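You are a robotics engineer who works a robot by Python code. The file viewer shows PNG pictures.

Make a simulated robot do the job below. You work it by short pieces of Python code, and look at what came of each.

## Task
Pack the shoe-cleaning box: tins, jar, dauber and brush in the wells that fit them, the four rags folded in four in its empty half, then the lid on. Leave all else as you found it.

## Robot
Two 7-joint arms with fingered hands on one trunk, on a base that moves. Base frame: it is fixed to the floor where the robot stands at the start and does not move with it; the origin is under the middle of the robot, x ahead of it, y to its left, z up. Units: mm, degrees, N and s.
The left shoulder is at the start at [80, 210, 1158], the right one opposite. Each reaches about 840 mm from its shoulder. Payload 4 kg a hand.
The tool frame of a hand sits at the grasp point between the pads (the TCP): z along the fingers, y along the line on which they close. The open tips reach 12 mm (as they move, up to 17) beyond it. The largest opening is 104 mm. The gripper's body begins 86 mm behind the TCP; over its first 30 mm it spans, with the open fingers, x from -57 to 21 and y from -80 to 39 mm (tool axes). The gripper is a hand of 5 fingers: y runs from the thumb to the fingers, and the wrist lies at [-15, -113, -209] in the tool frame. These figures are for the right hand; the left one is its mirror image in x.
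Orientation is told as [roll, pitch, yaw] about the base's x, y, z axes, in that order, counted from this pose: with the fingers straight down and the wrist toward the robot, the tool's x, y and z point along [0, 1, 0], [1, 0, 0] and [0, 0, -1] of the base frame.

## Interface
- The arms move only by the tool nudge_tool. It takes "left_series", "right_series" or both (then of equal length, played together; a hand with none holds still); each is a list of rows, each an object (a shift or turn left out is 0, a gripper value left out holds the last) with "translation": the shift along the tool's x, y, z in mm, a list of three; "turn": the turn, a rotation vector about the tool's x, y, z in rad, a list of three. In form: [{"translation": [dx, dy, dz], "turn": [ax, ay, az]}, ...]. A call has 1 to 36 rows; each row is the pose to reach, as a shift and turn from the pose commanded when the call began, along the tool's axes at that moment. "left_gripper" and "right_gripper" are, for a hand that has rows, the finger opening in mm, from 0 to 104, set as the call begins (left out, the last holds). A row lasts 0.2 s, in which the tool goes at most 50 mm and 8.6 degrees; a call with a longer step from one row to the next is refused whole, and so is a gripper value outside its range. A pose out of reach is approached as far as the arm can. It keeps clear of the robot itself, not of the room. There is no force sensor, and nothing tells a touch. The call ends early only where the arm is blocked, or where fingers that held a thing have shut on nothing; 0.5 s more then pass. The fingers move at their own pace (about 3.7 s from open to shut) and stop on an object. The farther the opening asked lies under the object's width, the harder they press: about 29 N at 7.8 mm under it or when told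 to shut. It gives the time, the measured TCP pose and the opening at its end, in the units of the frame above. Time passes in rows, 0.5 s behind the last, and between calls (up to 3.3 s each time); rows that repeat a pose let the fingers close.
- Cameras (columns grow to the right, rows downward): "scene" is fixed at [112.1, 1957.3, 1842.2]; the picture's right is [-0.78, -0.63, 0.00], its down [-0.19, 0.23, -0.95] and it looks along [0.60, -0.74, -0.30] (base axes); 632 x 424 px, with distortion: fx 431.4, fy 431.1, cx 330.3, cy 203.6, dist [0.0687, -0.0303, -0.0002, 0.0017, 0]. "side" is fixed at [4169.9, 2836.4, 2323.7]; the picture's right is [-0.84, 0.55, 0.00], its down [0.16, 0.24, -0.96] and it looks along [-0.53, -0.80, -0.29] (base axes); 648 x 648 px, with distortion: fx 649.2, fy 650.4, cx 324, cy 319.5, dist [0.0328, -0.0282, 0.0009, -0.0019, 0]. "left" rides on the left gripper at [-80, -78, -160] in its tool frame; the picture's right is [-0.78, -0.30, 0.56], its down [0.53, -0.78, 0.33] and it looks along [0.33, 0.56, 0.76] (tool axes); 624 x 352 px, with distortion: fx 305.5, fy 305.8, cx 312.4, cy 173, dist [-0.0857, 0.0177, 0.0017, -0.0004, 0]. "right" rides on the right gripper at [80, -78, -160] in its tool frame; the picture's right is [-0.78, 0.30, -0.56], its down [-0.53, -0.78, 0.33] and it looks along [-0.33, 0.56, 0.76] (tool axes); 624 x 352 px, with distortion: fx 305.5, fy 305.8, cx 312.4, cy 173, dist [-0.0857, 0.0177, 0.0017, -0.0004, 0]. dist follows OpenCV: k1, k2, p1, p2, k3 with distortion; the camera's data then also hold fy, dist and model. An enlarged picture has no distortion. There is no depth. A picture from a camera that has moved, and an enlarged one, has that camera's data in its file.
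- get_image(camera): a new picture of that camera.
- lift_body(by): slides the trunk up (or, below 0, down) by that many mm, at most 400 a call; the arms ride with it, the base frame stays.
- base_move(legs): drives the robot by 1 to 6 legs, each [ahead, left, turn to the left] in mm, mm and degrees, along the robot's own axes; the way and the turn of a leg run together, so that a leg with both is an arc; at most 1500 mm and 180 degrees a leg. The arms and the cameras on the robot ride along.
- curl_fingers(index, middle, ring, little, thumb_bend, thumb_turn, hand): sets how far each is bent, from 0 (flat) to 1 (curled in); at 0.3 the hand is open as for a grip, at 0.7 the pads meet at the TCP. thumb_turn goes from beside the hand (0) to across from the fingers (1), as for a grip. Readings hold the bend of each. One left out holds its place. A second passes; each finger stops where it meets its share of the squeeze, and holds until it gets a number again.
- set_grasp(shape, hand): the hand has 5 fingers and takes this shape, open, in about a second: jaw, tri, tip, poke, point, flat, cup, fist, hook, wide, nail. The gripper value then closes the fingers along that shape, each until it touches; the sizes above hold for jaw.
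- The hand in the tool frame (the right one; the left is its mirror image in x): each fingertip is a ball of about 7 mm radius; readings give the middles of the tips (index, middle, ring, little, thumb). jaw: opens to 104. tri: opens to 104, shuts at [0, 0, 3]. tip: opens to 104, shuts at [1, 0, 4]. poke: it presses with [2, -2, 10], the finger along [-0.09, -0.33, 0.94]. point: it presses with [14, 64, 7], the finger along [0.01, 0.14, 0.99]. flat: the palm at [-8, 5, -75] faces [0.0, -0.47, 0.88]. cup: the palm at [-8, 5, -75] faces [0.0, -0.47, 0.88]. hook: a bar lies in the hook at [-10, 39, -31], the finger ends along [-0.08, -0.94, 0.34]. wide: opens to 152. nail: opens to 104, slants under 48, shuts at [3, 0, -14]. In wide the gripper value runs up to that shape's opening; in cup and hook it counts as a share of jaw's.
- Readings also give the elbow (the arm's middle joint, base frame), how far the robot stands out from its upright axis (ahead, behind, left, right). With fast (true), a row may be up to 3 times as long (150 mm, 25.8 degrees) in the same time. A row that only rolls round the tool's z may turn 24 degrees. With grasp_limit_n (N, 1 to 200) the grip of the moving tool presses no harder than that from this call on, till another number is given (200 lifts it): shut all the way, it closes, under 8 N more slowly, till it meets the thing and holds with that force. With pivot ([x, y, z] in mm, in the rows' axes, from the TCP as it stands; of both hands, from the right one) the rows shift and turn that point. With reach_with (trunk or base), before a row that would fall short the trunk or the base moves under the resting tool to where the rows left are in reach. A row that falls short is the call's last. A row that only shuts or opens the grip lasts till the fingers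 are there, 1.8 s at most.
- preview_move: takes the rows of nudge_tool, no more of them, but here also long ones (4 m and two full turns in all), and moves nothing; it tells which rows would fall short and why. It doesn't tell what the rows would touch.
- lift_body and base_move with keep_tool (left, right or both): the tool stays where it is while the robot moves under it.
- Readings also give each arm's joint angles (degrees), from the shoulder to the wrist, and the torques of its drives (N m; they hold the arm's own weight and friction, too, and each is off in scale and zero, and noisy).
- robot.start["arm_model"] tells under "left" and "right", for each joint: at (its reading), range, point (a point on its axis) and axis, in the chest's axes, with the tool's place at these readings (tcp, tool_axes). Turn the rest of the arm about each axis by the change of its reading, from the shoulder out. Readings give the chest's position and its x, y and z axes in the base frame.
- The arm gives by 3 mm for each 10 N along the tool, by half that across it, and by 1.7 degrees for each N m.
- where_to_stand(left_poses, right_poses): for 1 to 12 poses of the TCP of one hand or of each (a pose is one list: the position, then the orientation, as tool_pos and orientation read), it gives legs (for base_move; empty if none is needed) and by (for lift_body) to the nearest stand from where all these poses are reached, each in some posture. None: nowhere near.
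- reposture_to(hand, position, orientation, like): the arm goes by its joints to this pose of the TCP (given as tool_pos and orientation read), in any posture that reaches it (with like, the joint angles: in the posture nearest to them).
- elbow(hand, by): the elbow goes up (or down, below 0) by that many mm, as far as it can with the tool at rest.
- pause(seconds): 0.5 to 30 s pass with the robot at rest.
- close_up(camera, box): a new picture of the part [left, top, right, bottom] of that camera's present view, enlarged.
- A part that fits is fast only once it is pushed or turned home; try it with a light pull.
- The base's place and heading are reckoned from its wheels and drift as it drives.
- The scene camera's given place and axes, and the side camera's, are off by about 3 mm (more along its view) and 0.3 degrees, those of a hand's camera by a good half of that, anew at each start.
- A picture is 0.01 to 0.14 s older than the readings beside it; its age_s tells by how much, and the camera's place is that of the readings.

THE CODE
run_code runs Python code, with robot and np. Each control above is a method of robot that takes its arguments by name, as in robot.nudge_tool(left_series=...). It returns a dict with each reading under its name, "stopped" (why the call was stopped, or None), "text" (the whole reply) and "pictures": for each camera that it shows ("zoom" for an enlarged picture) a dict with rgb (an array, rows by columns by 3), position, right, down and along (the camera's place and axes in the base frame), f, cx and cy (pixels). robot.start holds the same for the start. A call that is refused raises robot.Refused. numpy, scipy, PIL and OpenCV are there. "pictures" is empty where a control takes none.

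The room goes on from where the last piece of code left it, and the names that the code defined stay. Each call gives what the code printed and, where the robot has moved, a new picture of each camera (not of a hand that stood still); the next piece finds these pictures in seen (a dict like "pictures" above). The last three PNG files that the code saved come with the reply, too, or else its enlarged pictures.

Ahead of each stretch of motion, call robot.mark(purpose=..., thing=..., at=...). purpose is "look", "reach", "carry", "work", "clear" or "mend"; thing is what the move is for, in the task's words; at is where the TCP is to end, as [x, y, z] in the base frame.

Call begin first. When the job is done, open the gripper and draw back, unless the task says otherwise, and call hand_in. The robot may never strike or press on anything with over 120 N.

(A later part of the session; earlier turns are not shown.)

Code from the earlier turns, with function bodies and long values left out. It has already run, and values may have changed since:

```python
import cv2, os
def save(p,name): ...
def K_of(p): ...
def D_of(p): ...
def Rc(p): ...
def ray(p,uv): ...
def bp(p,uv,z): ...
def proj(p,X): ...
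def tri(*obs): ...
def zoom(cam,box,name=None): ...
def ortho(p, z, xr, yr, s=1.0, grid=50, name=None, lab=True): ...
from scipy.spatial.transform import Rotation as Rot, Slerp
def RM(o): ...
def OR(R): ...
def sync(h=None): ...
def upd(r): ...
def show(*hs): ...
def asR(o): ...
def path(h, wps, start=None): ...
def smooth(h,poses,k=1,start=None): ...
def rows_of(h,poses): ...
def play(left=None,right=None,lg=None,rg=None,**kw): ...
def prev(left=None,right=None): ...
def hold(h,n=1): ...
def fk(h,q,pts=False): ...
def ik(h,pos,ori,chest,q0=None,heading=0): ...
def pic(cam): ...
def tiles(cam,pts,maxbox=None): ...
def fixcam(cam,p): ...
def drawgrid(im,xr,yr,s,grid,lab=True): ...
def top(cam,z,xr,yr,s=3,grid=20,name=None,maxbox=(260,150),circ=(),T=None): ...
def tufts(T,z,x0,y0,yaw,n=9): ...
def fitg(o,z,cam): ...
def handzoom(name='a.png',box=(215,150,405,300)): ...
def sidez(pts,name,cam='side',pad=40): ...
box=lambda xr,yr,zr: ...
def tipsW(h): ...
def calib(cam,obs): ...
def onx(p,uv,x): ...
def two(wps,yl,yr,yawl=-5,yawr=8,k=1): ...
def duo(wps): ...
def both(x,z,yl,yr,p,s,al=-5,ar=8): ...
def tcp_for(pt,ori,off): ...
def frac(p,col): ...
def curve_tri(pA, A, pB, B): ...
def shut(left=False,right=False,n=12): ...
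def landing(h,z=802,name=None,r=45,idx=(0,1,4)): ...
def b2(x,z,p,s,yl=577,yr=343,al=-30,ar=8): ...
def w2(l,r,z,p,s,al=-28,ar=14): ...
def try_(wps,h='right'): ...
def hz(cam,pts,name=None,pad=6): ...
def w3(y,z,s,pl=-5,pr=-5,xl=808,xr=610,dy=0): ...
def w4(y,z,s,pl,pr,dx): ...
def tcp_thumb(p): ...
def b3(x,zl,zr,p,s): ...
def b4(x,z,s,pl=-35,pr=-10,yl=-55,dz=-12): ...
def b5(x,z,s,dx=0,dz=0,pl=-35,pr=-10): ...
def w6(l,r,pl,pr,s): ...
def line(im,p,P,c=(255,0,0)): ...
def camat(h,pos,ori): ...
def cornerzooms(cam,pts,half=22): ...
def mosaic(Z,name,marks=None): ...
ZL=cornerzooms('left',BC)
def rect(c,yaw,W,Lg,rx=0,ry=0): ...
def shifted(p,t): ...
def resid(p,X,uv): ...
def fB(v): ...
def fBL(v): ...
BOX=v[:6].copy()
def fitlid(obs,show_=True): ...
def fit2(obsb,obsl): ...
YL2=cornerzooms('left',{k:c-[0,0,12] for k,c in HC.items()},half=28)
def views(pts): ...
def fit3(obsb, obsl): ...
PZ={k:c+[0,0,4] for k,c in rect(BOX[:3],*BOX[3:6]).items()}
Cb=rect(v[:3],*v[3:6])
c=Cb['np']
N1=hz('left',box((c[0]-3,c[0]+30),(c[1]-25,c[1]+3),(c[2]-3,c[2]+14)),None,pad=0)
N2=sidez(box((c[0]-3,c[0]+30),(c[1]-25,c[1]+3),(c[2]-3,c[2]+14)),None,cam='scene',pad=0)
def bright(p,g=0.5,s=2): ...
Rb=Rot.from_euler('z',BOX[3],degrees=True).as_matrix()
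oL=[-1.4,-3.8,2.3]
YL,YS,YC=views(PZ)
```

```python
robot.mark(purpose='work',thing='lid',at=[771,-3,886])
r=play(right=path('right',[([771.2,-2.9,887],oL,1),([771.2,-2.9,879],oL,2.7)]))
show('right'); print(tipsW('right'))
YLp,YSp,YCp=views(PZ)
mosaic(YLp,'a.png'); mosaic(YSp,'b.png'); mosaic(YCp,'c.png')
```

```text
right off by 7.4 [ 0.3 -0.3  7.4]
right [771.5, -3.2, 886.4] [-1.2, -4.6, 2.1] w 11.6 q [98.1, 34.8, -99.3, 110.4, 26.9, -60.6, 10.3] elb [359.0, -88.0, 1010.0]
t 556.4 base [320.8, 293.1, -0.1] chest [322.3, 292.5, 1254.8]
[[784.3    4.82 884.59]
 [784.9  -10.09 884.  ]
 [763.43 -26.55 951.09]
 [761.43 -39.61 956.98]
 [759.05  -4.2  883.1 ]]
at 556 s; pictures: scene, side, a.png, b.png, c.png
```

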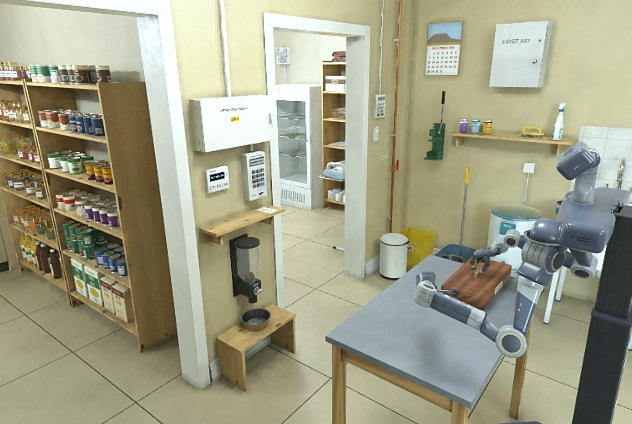

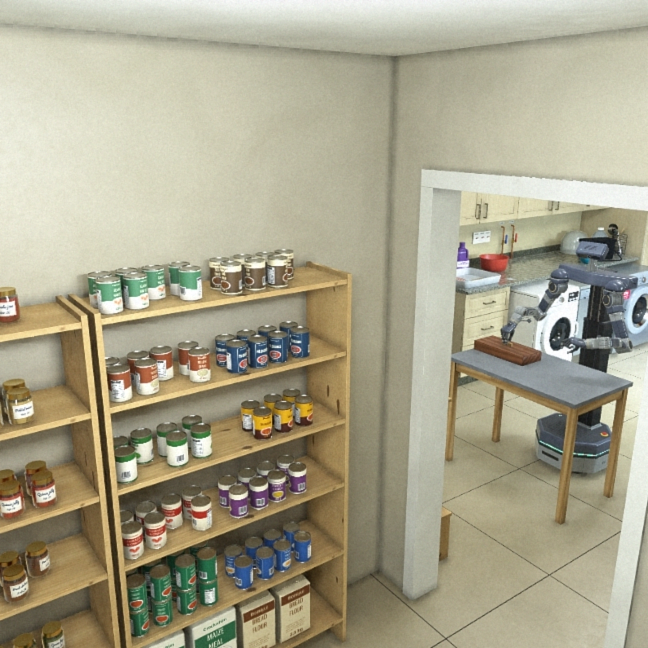

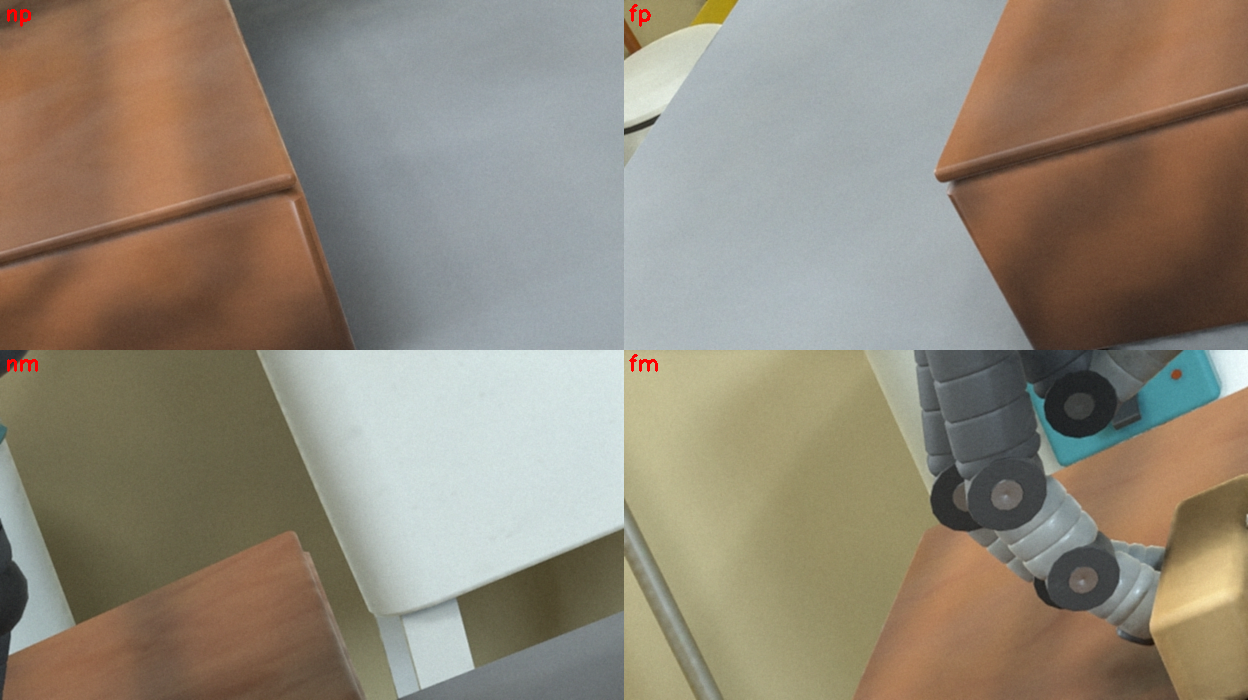

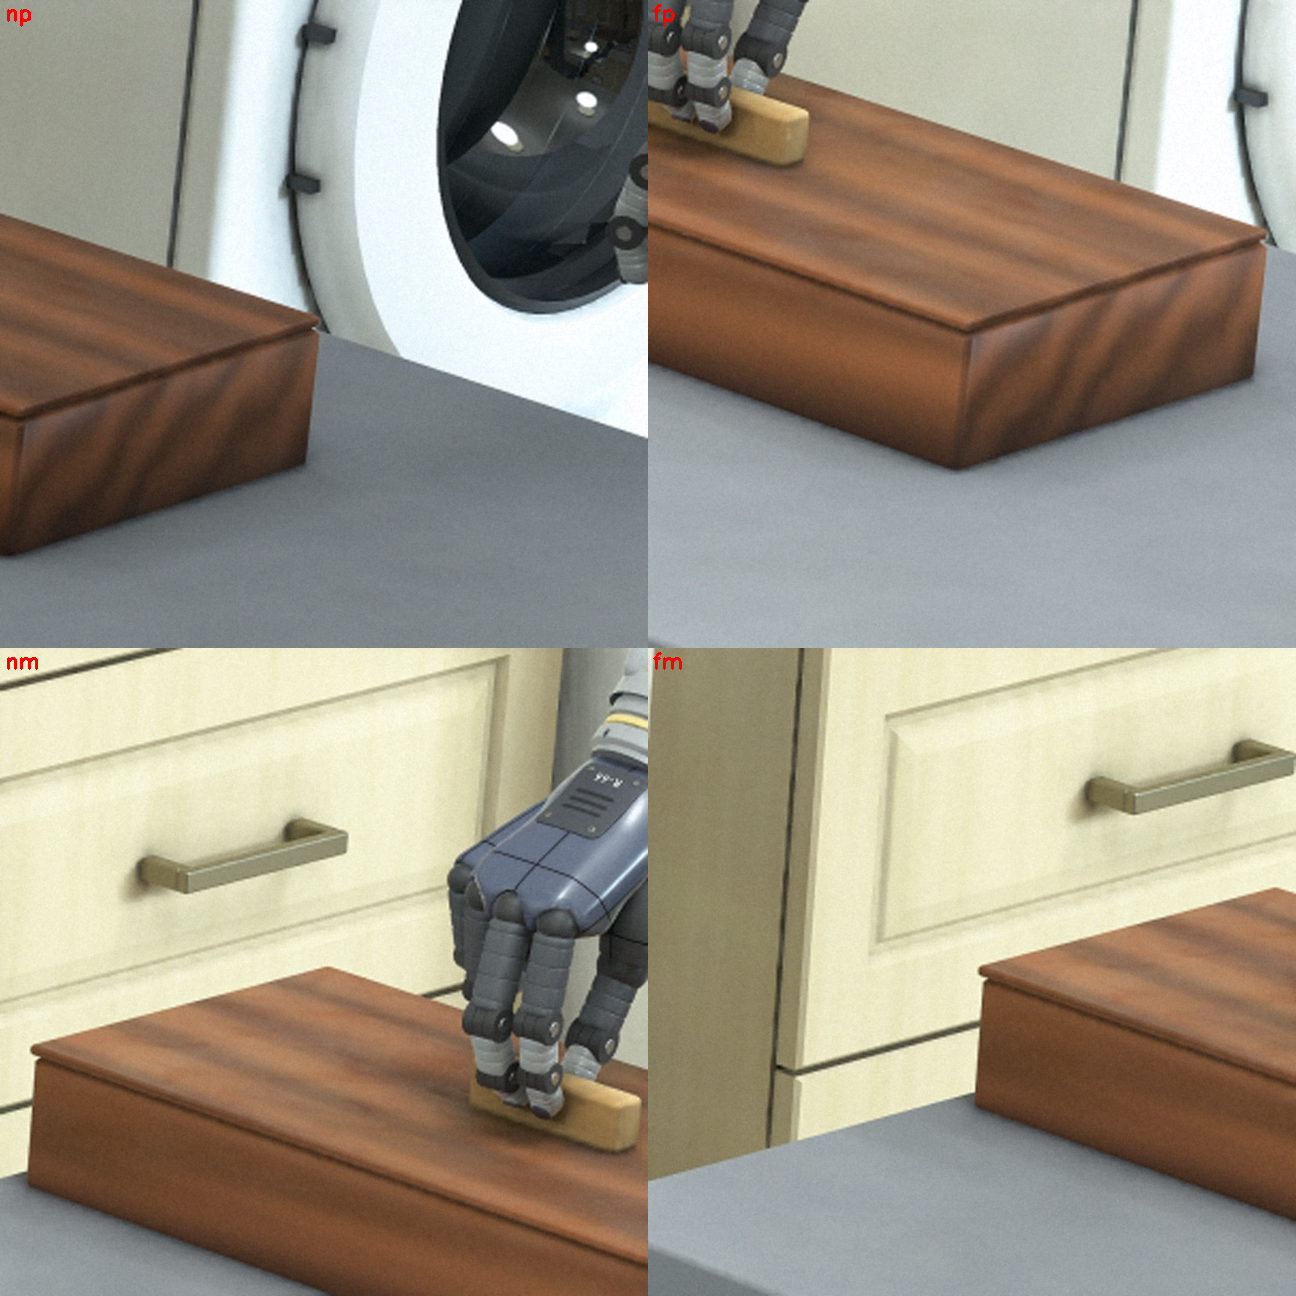

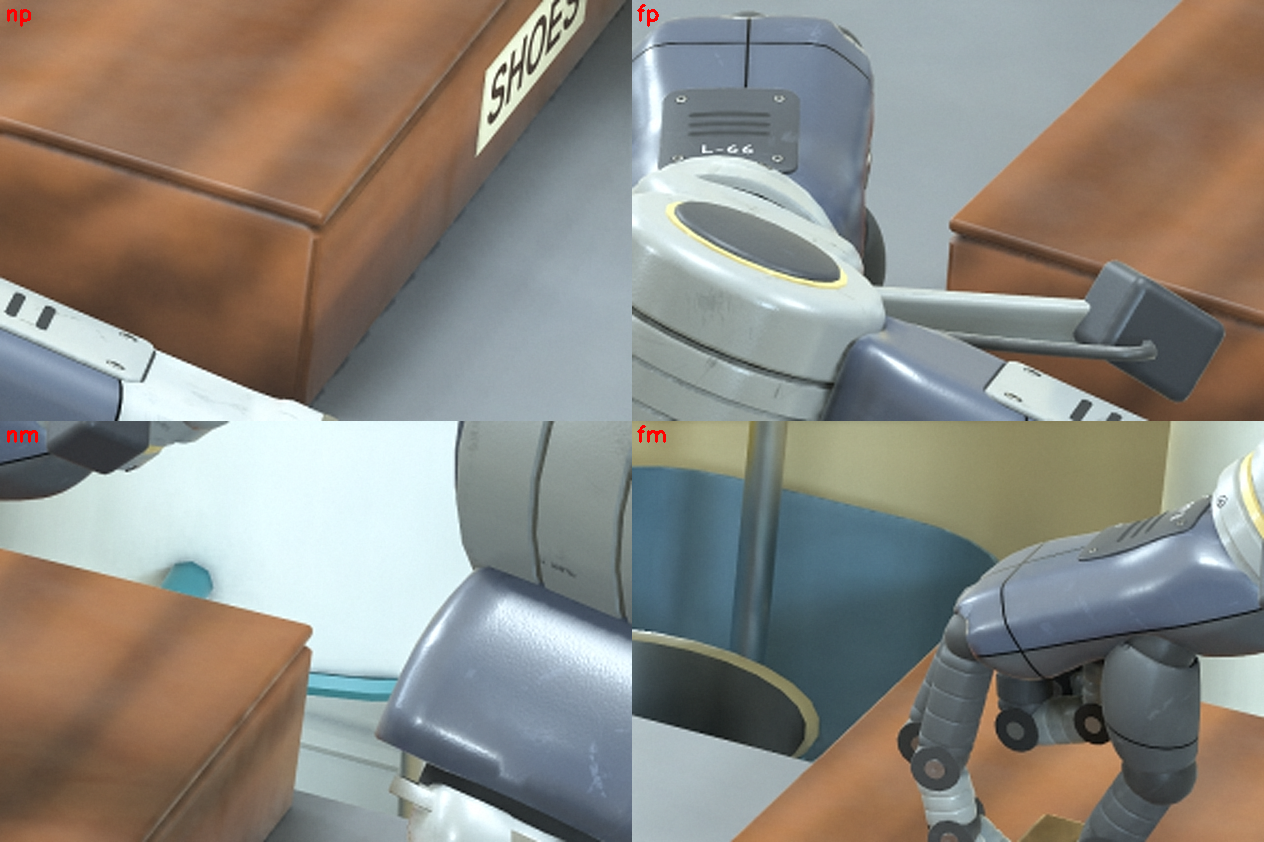

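```python
robot.mark(purpose='clear',thing='lid',at=[720,-30,1000])
r=play(right=path('right',[([771.3,-3.1,886.5],oL,8)]))
r=play(right=hold('right',1),rg=44,grasp_limit_n=200)
show('right')
Rr=smooth('right',path('right',[([770,-3,925],oL,14),([720,-30,1000],[0,-12,2],25)]))
Ll=smooth('left',path('left',[([750,480,1000],None,6)]))
prev(Ll,Rr)
r=play(left=Ll,right=Rr,lg=70,rg=70)
show('left','right')
YL,YS,YC=views(PZ)
mosaic(YL,'a.png'); mosaic(YS,'b.png')
sidez(box((640,1130),(-230,300),(800,1000)),'c.png',cam='scene')
```

```text
right [770.9, -3.3, 885.6] [-1.1, -4.0, 2.3] w 44.6 q [97.8, 35.0, -99.0, 110.5, 27.4, -61.3, 10.2] elb [360.0, -89.0, 1011.0]
t 558.8 base [320.8, 293.1, -0.1] chest [323.8, 291.7, 1254.5]
every row is in reach
left fingertips at the last pose, as now bent (base frame): [[751.0, 458.0, 1012.0], [768.0, 466.0, 1010.0], [759.0, 529.0, 1036.0], [767.0, 538.0, 1039.0], [741.0, 493.0, 984.0]]
right fingertips at the last pose, as now bent (base frame): [[748.0, -22.0, 1001.0], [749.0, -39.0, 1001.0], [701.0, -56.0, 1051.0], [699.0, -67.0, 1058.0], [691.0, -32.0, 989.0]]
left [749.6, 478.7, 999.8] [-8.4, -38.4, -58.9] w 68.6 q [78.0, 23.6, -56.6, 96.5, 94.9, -87.9, -63.3] elb [407.0, 613.0, 976.0]
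right [719.4, -31.0, 998.6] [0.3, -12.2, 1.9] w 67.5 q [106.8, 78.3, -106.6, 128.9, 44.0, -41.0, 36.2] elb [300.0, -195.0, 1200.0]
t 561.1 base [320.8, 293.1, -0.1] chest [323.5, 291.2, 1255.2]
at 561 s; pictures: scene, right, left, side, a.png, b.png, c.png
```

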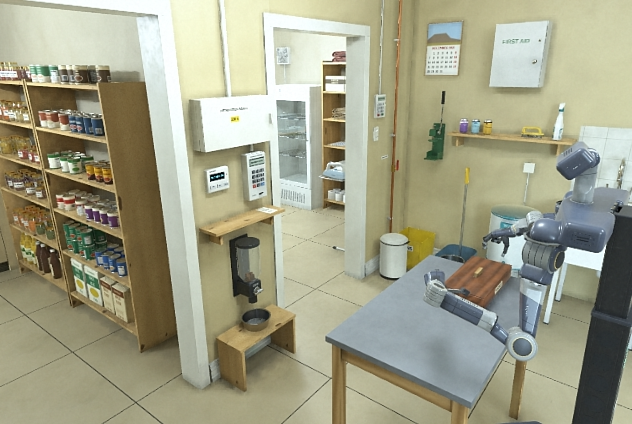

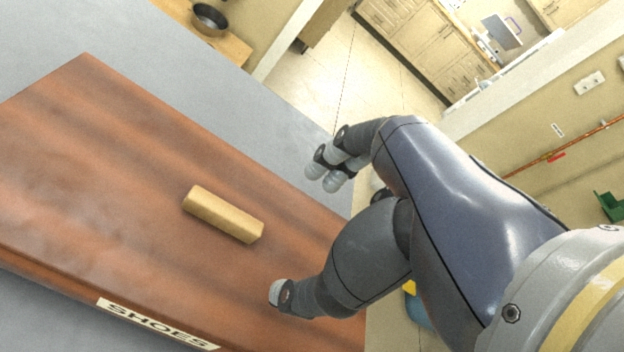

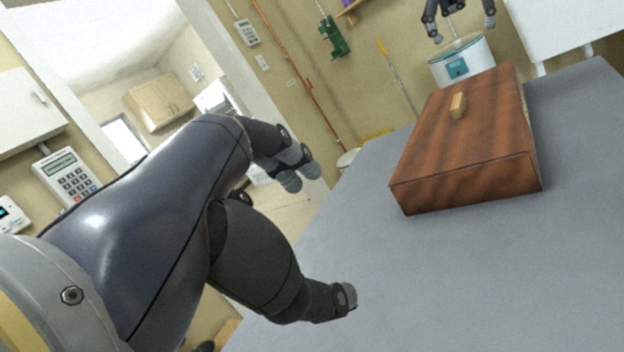

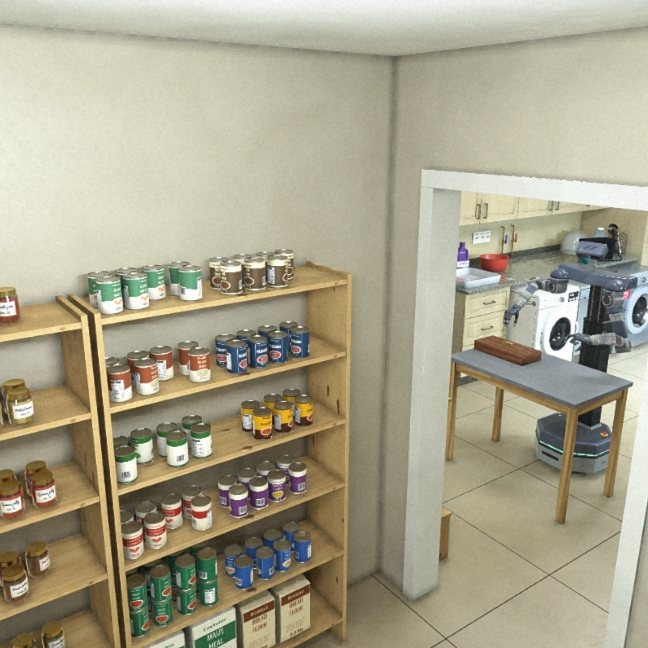

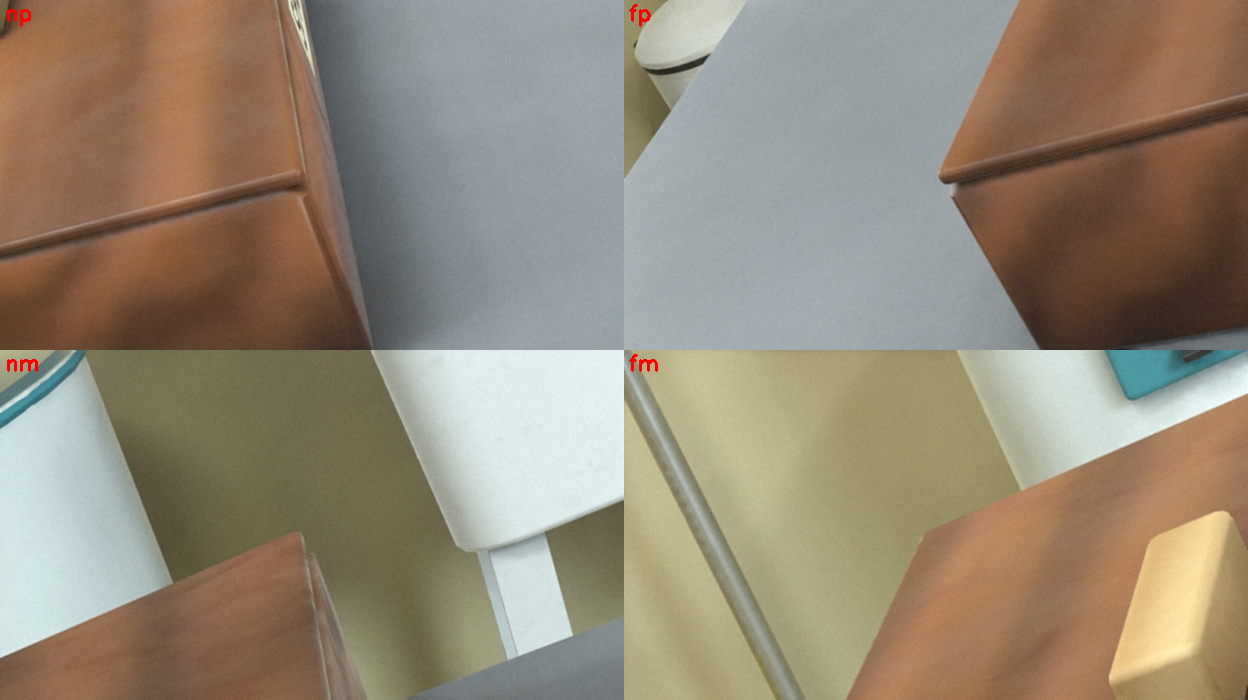

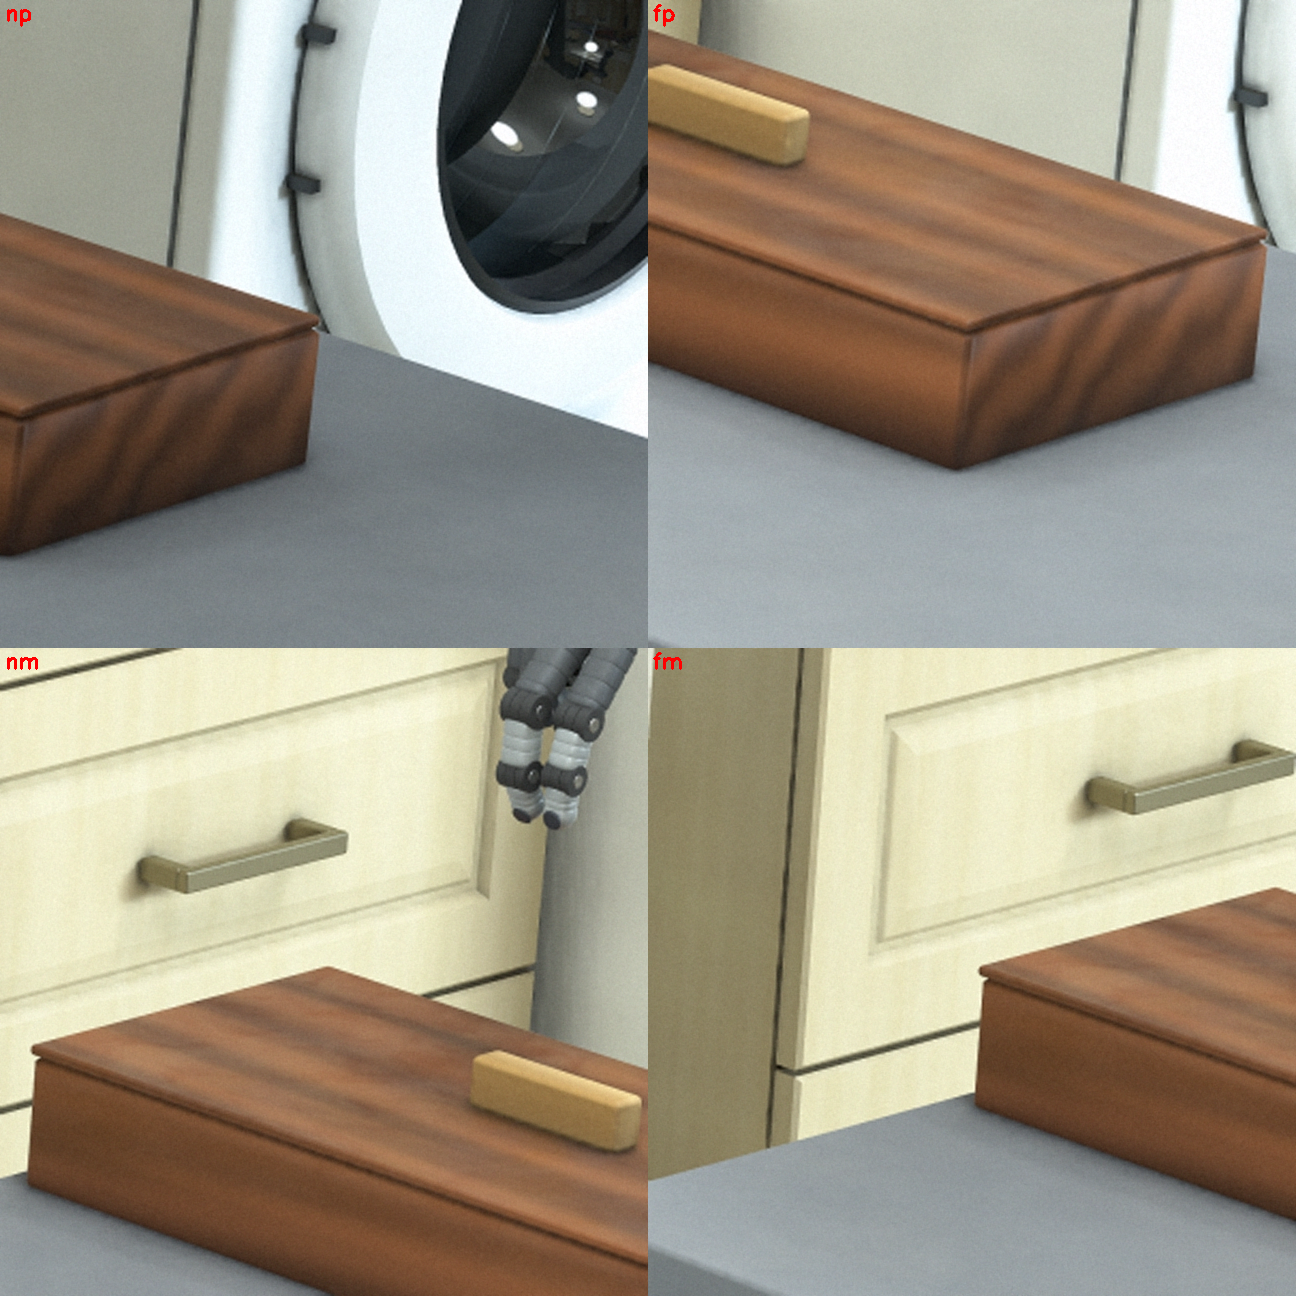

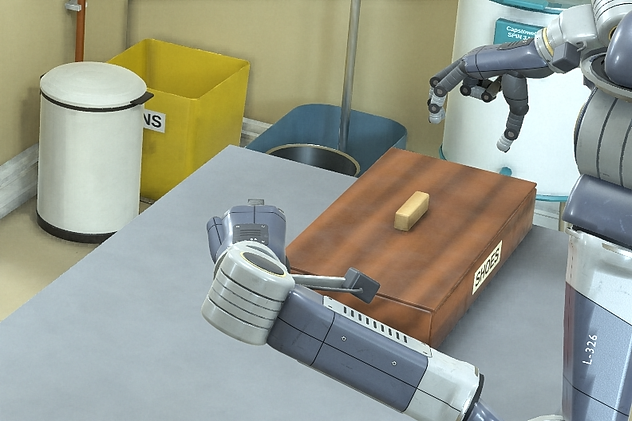

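Request:
hand_in()

```text
Handed in.
```

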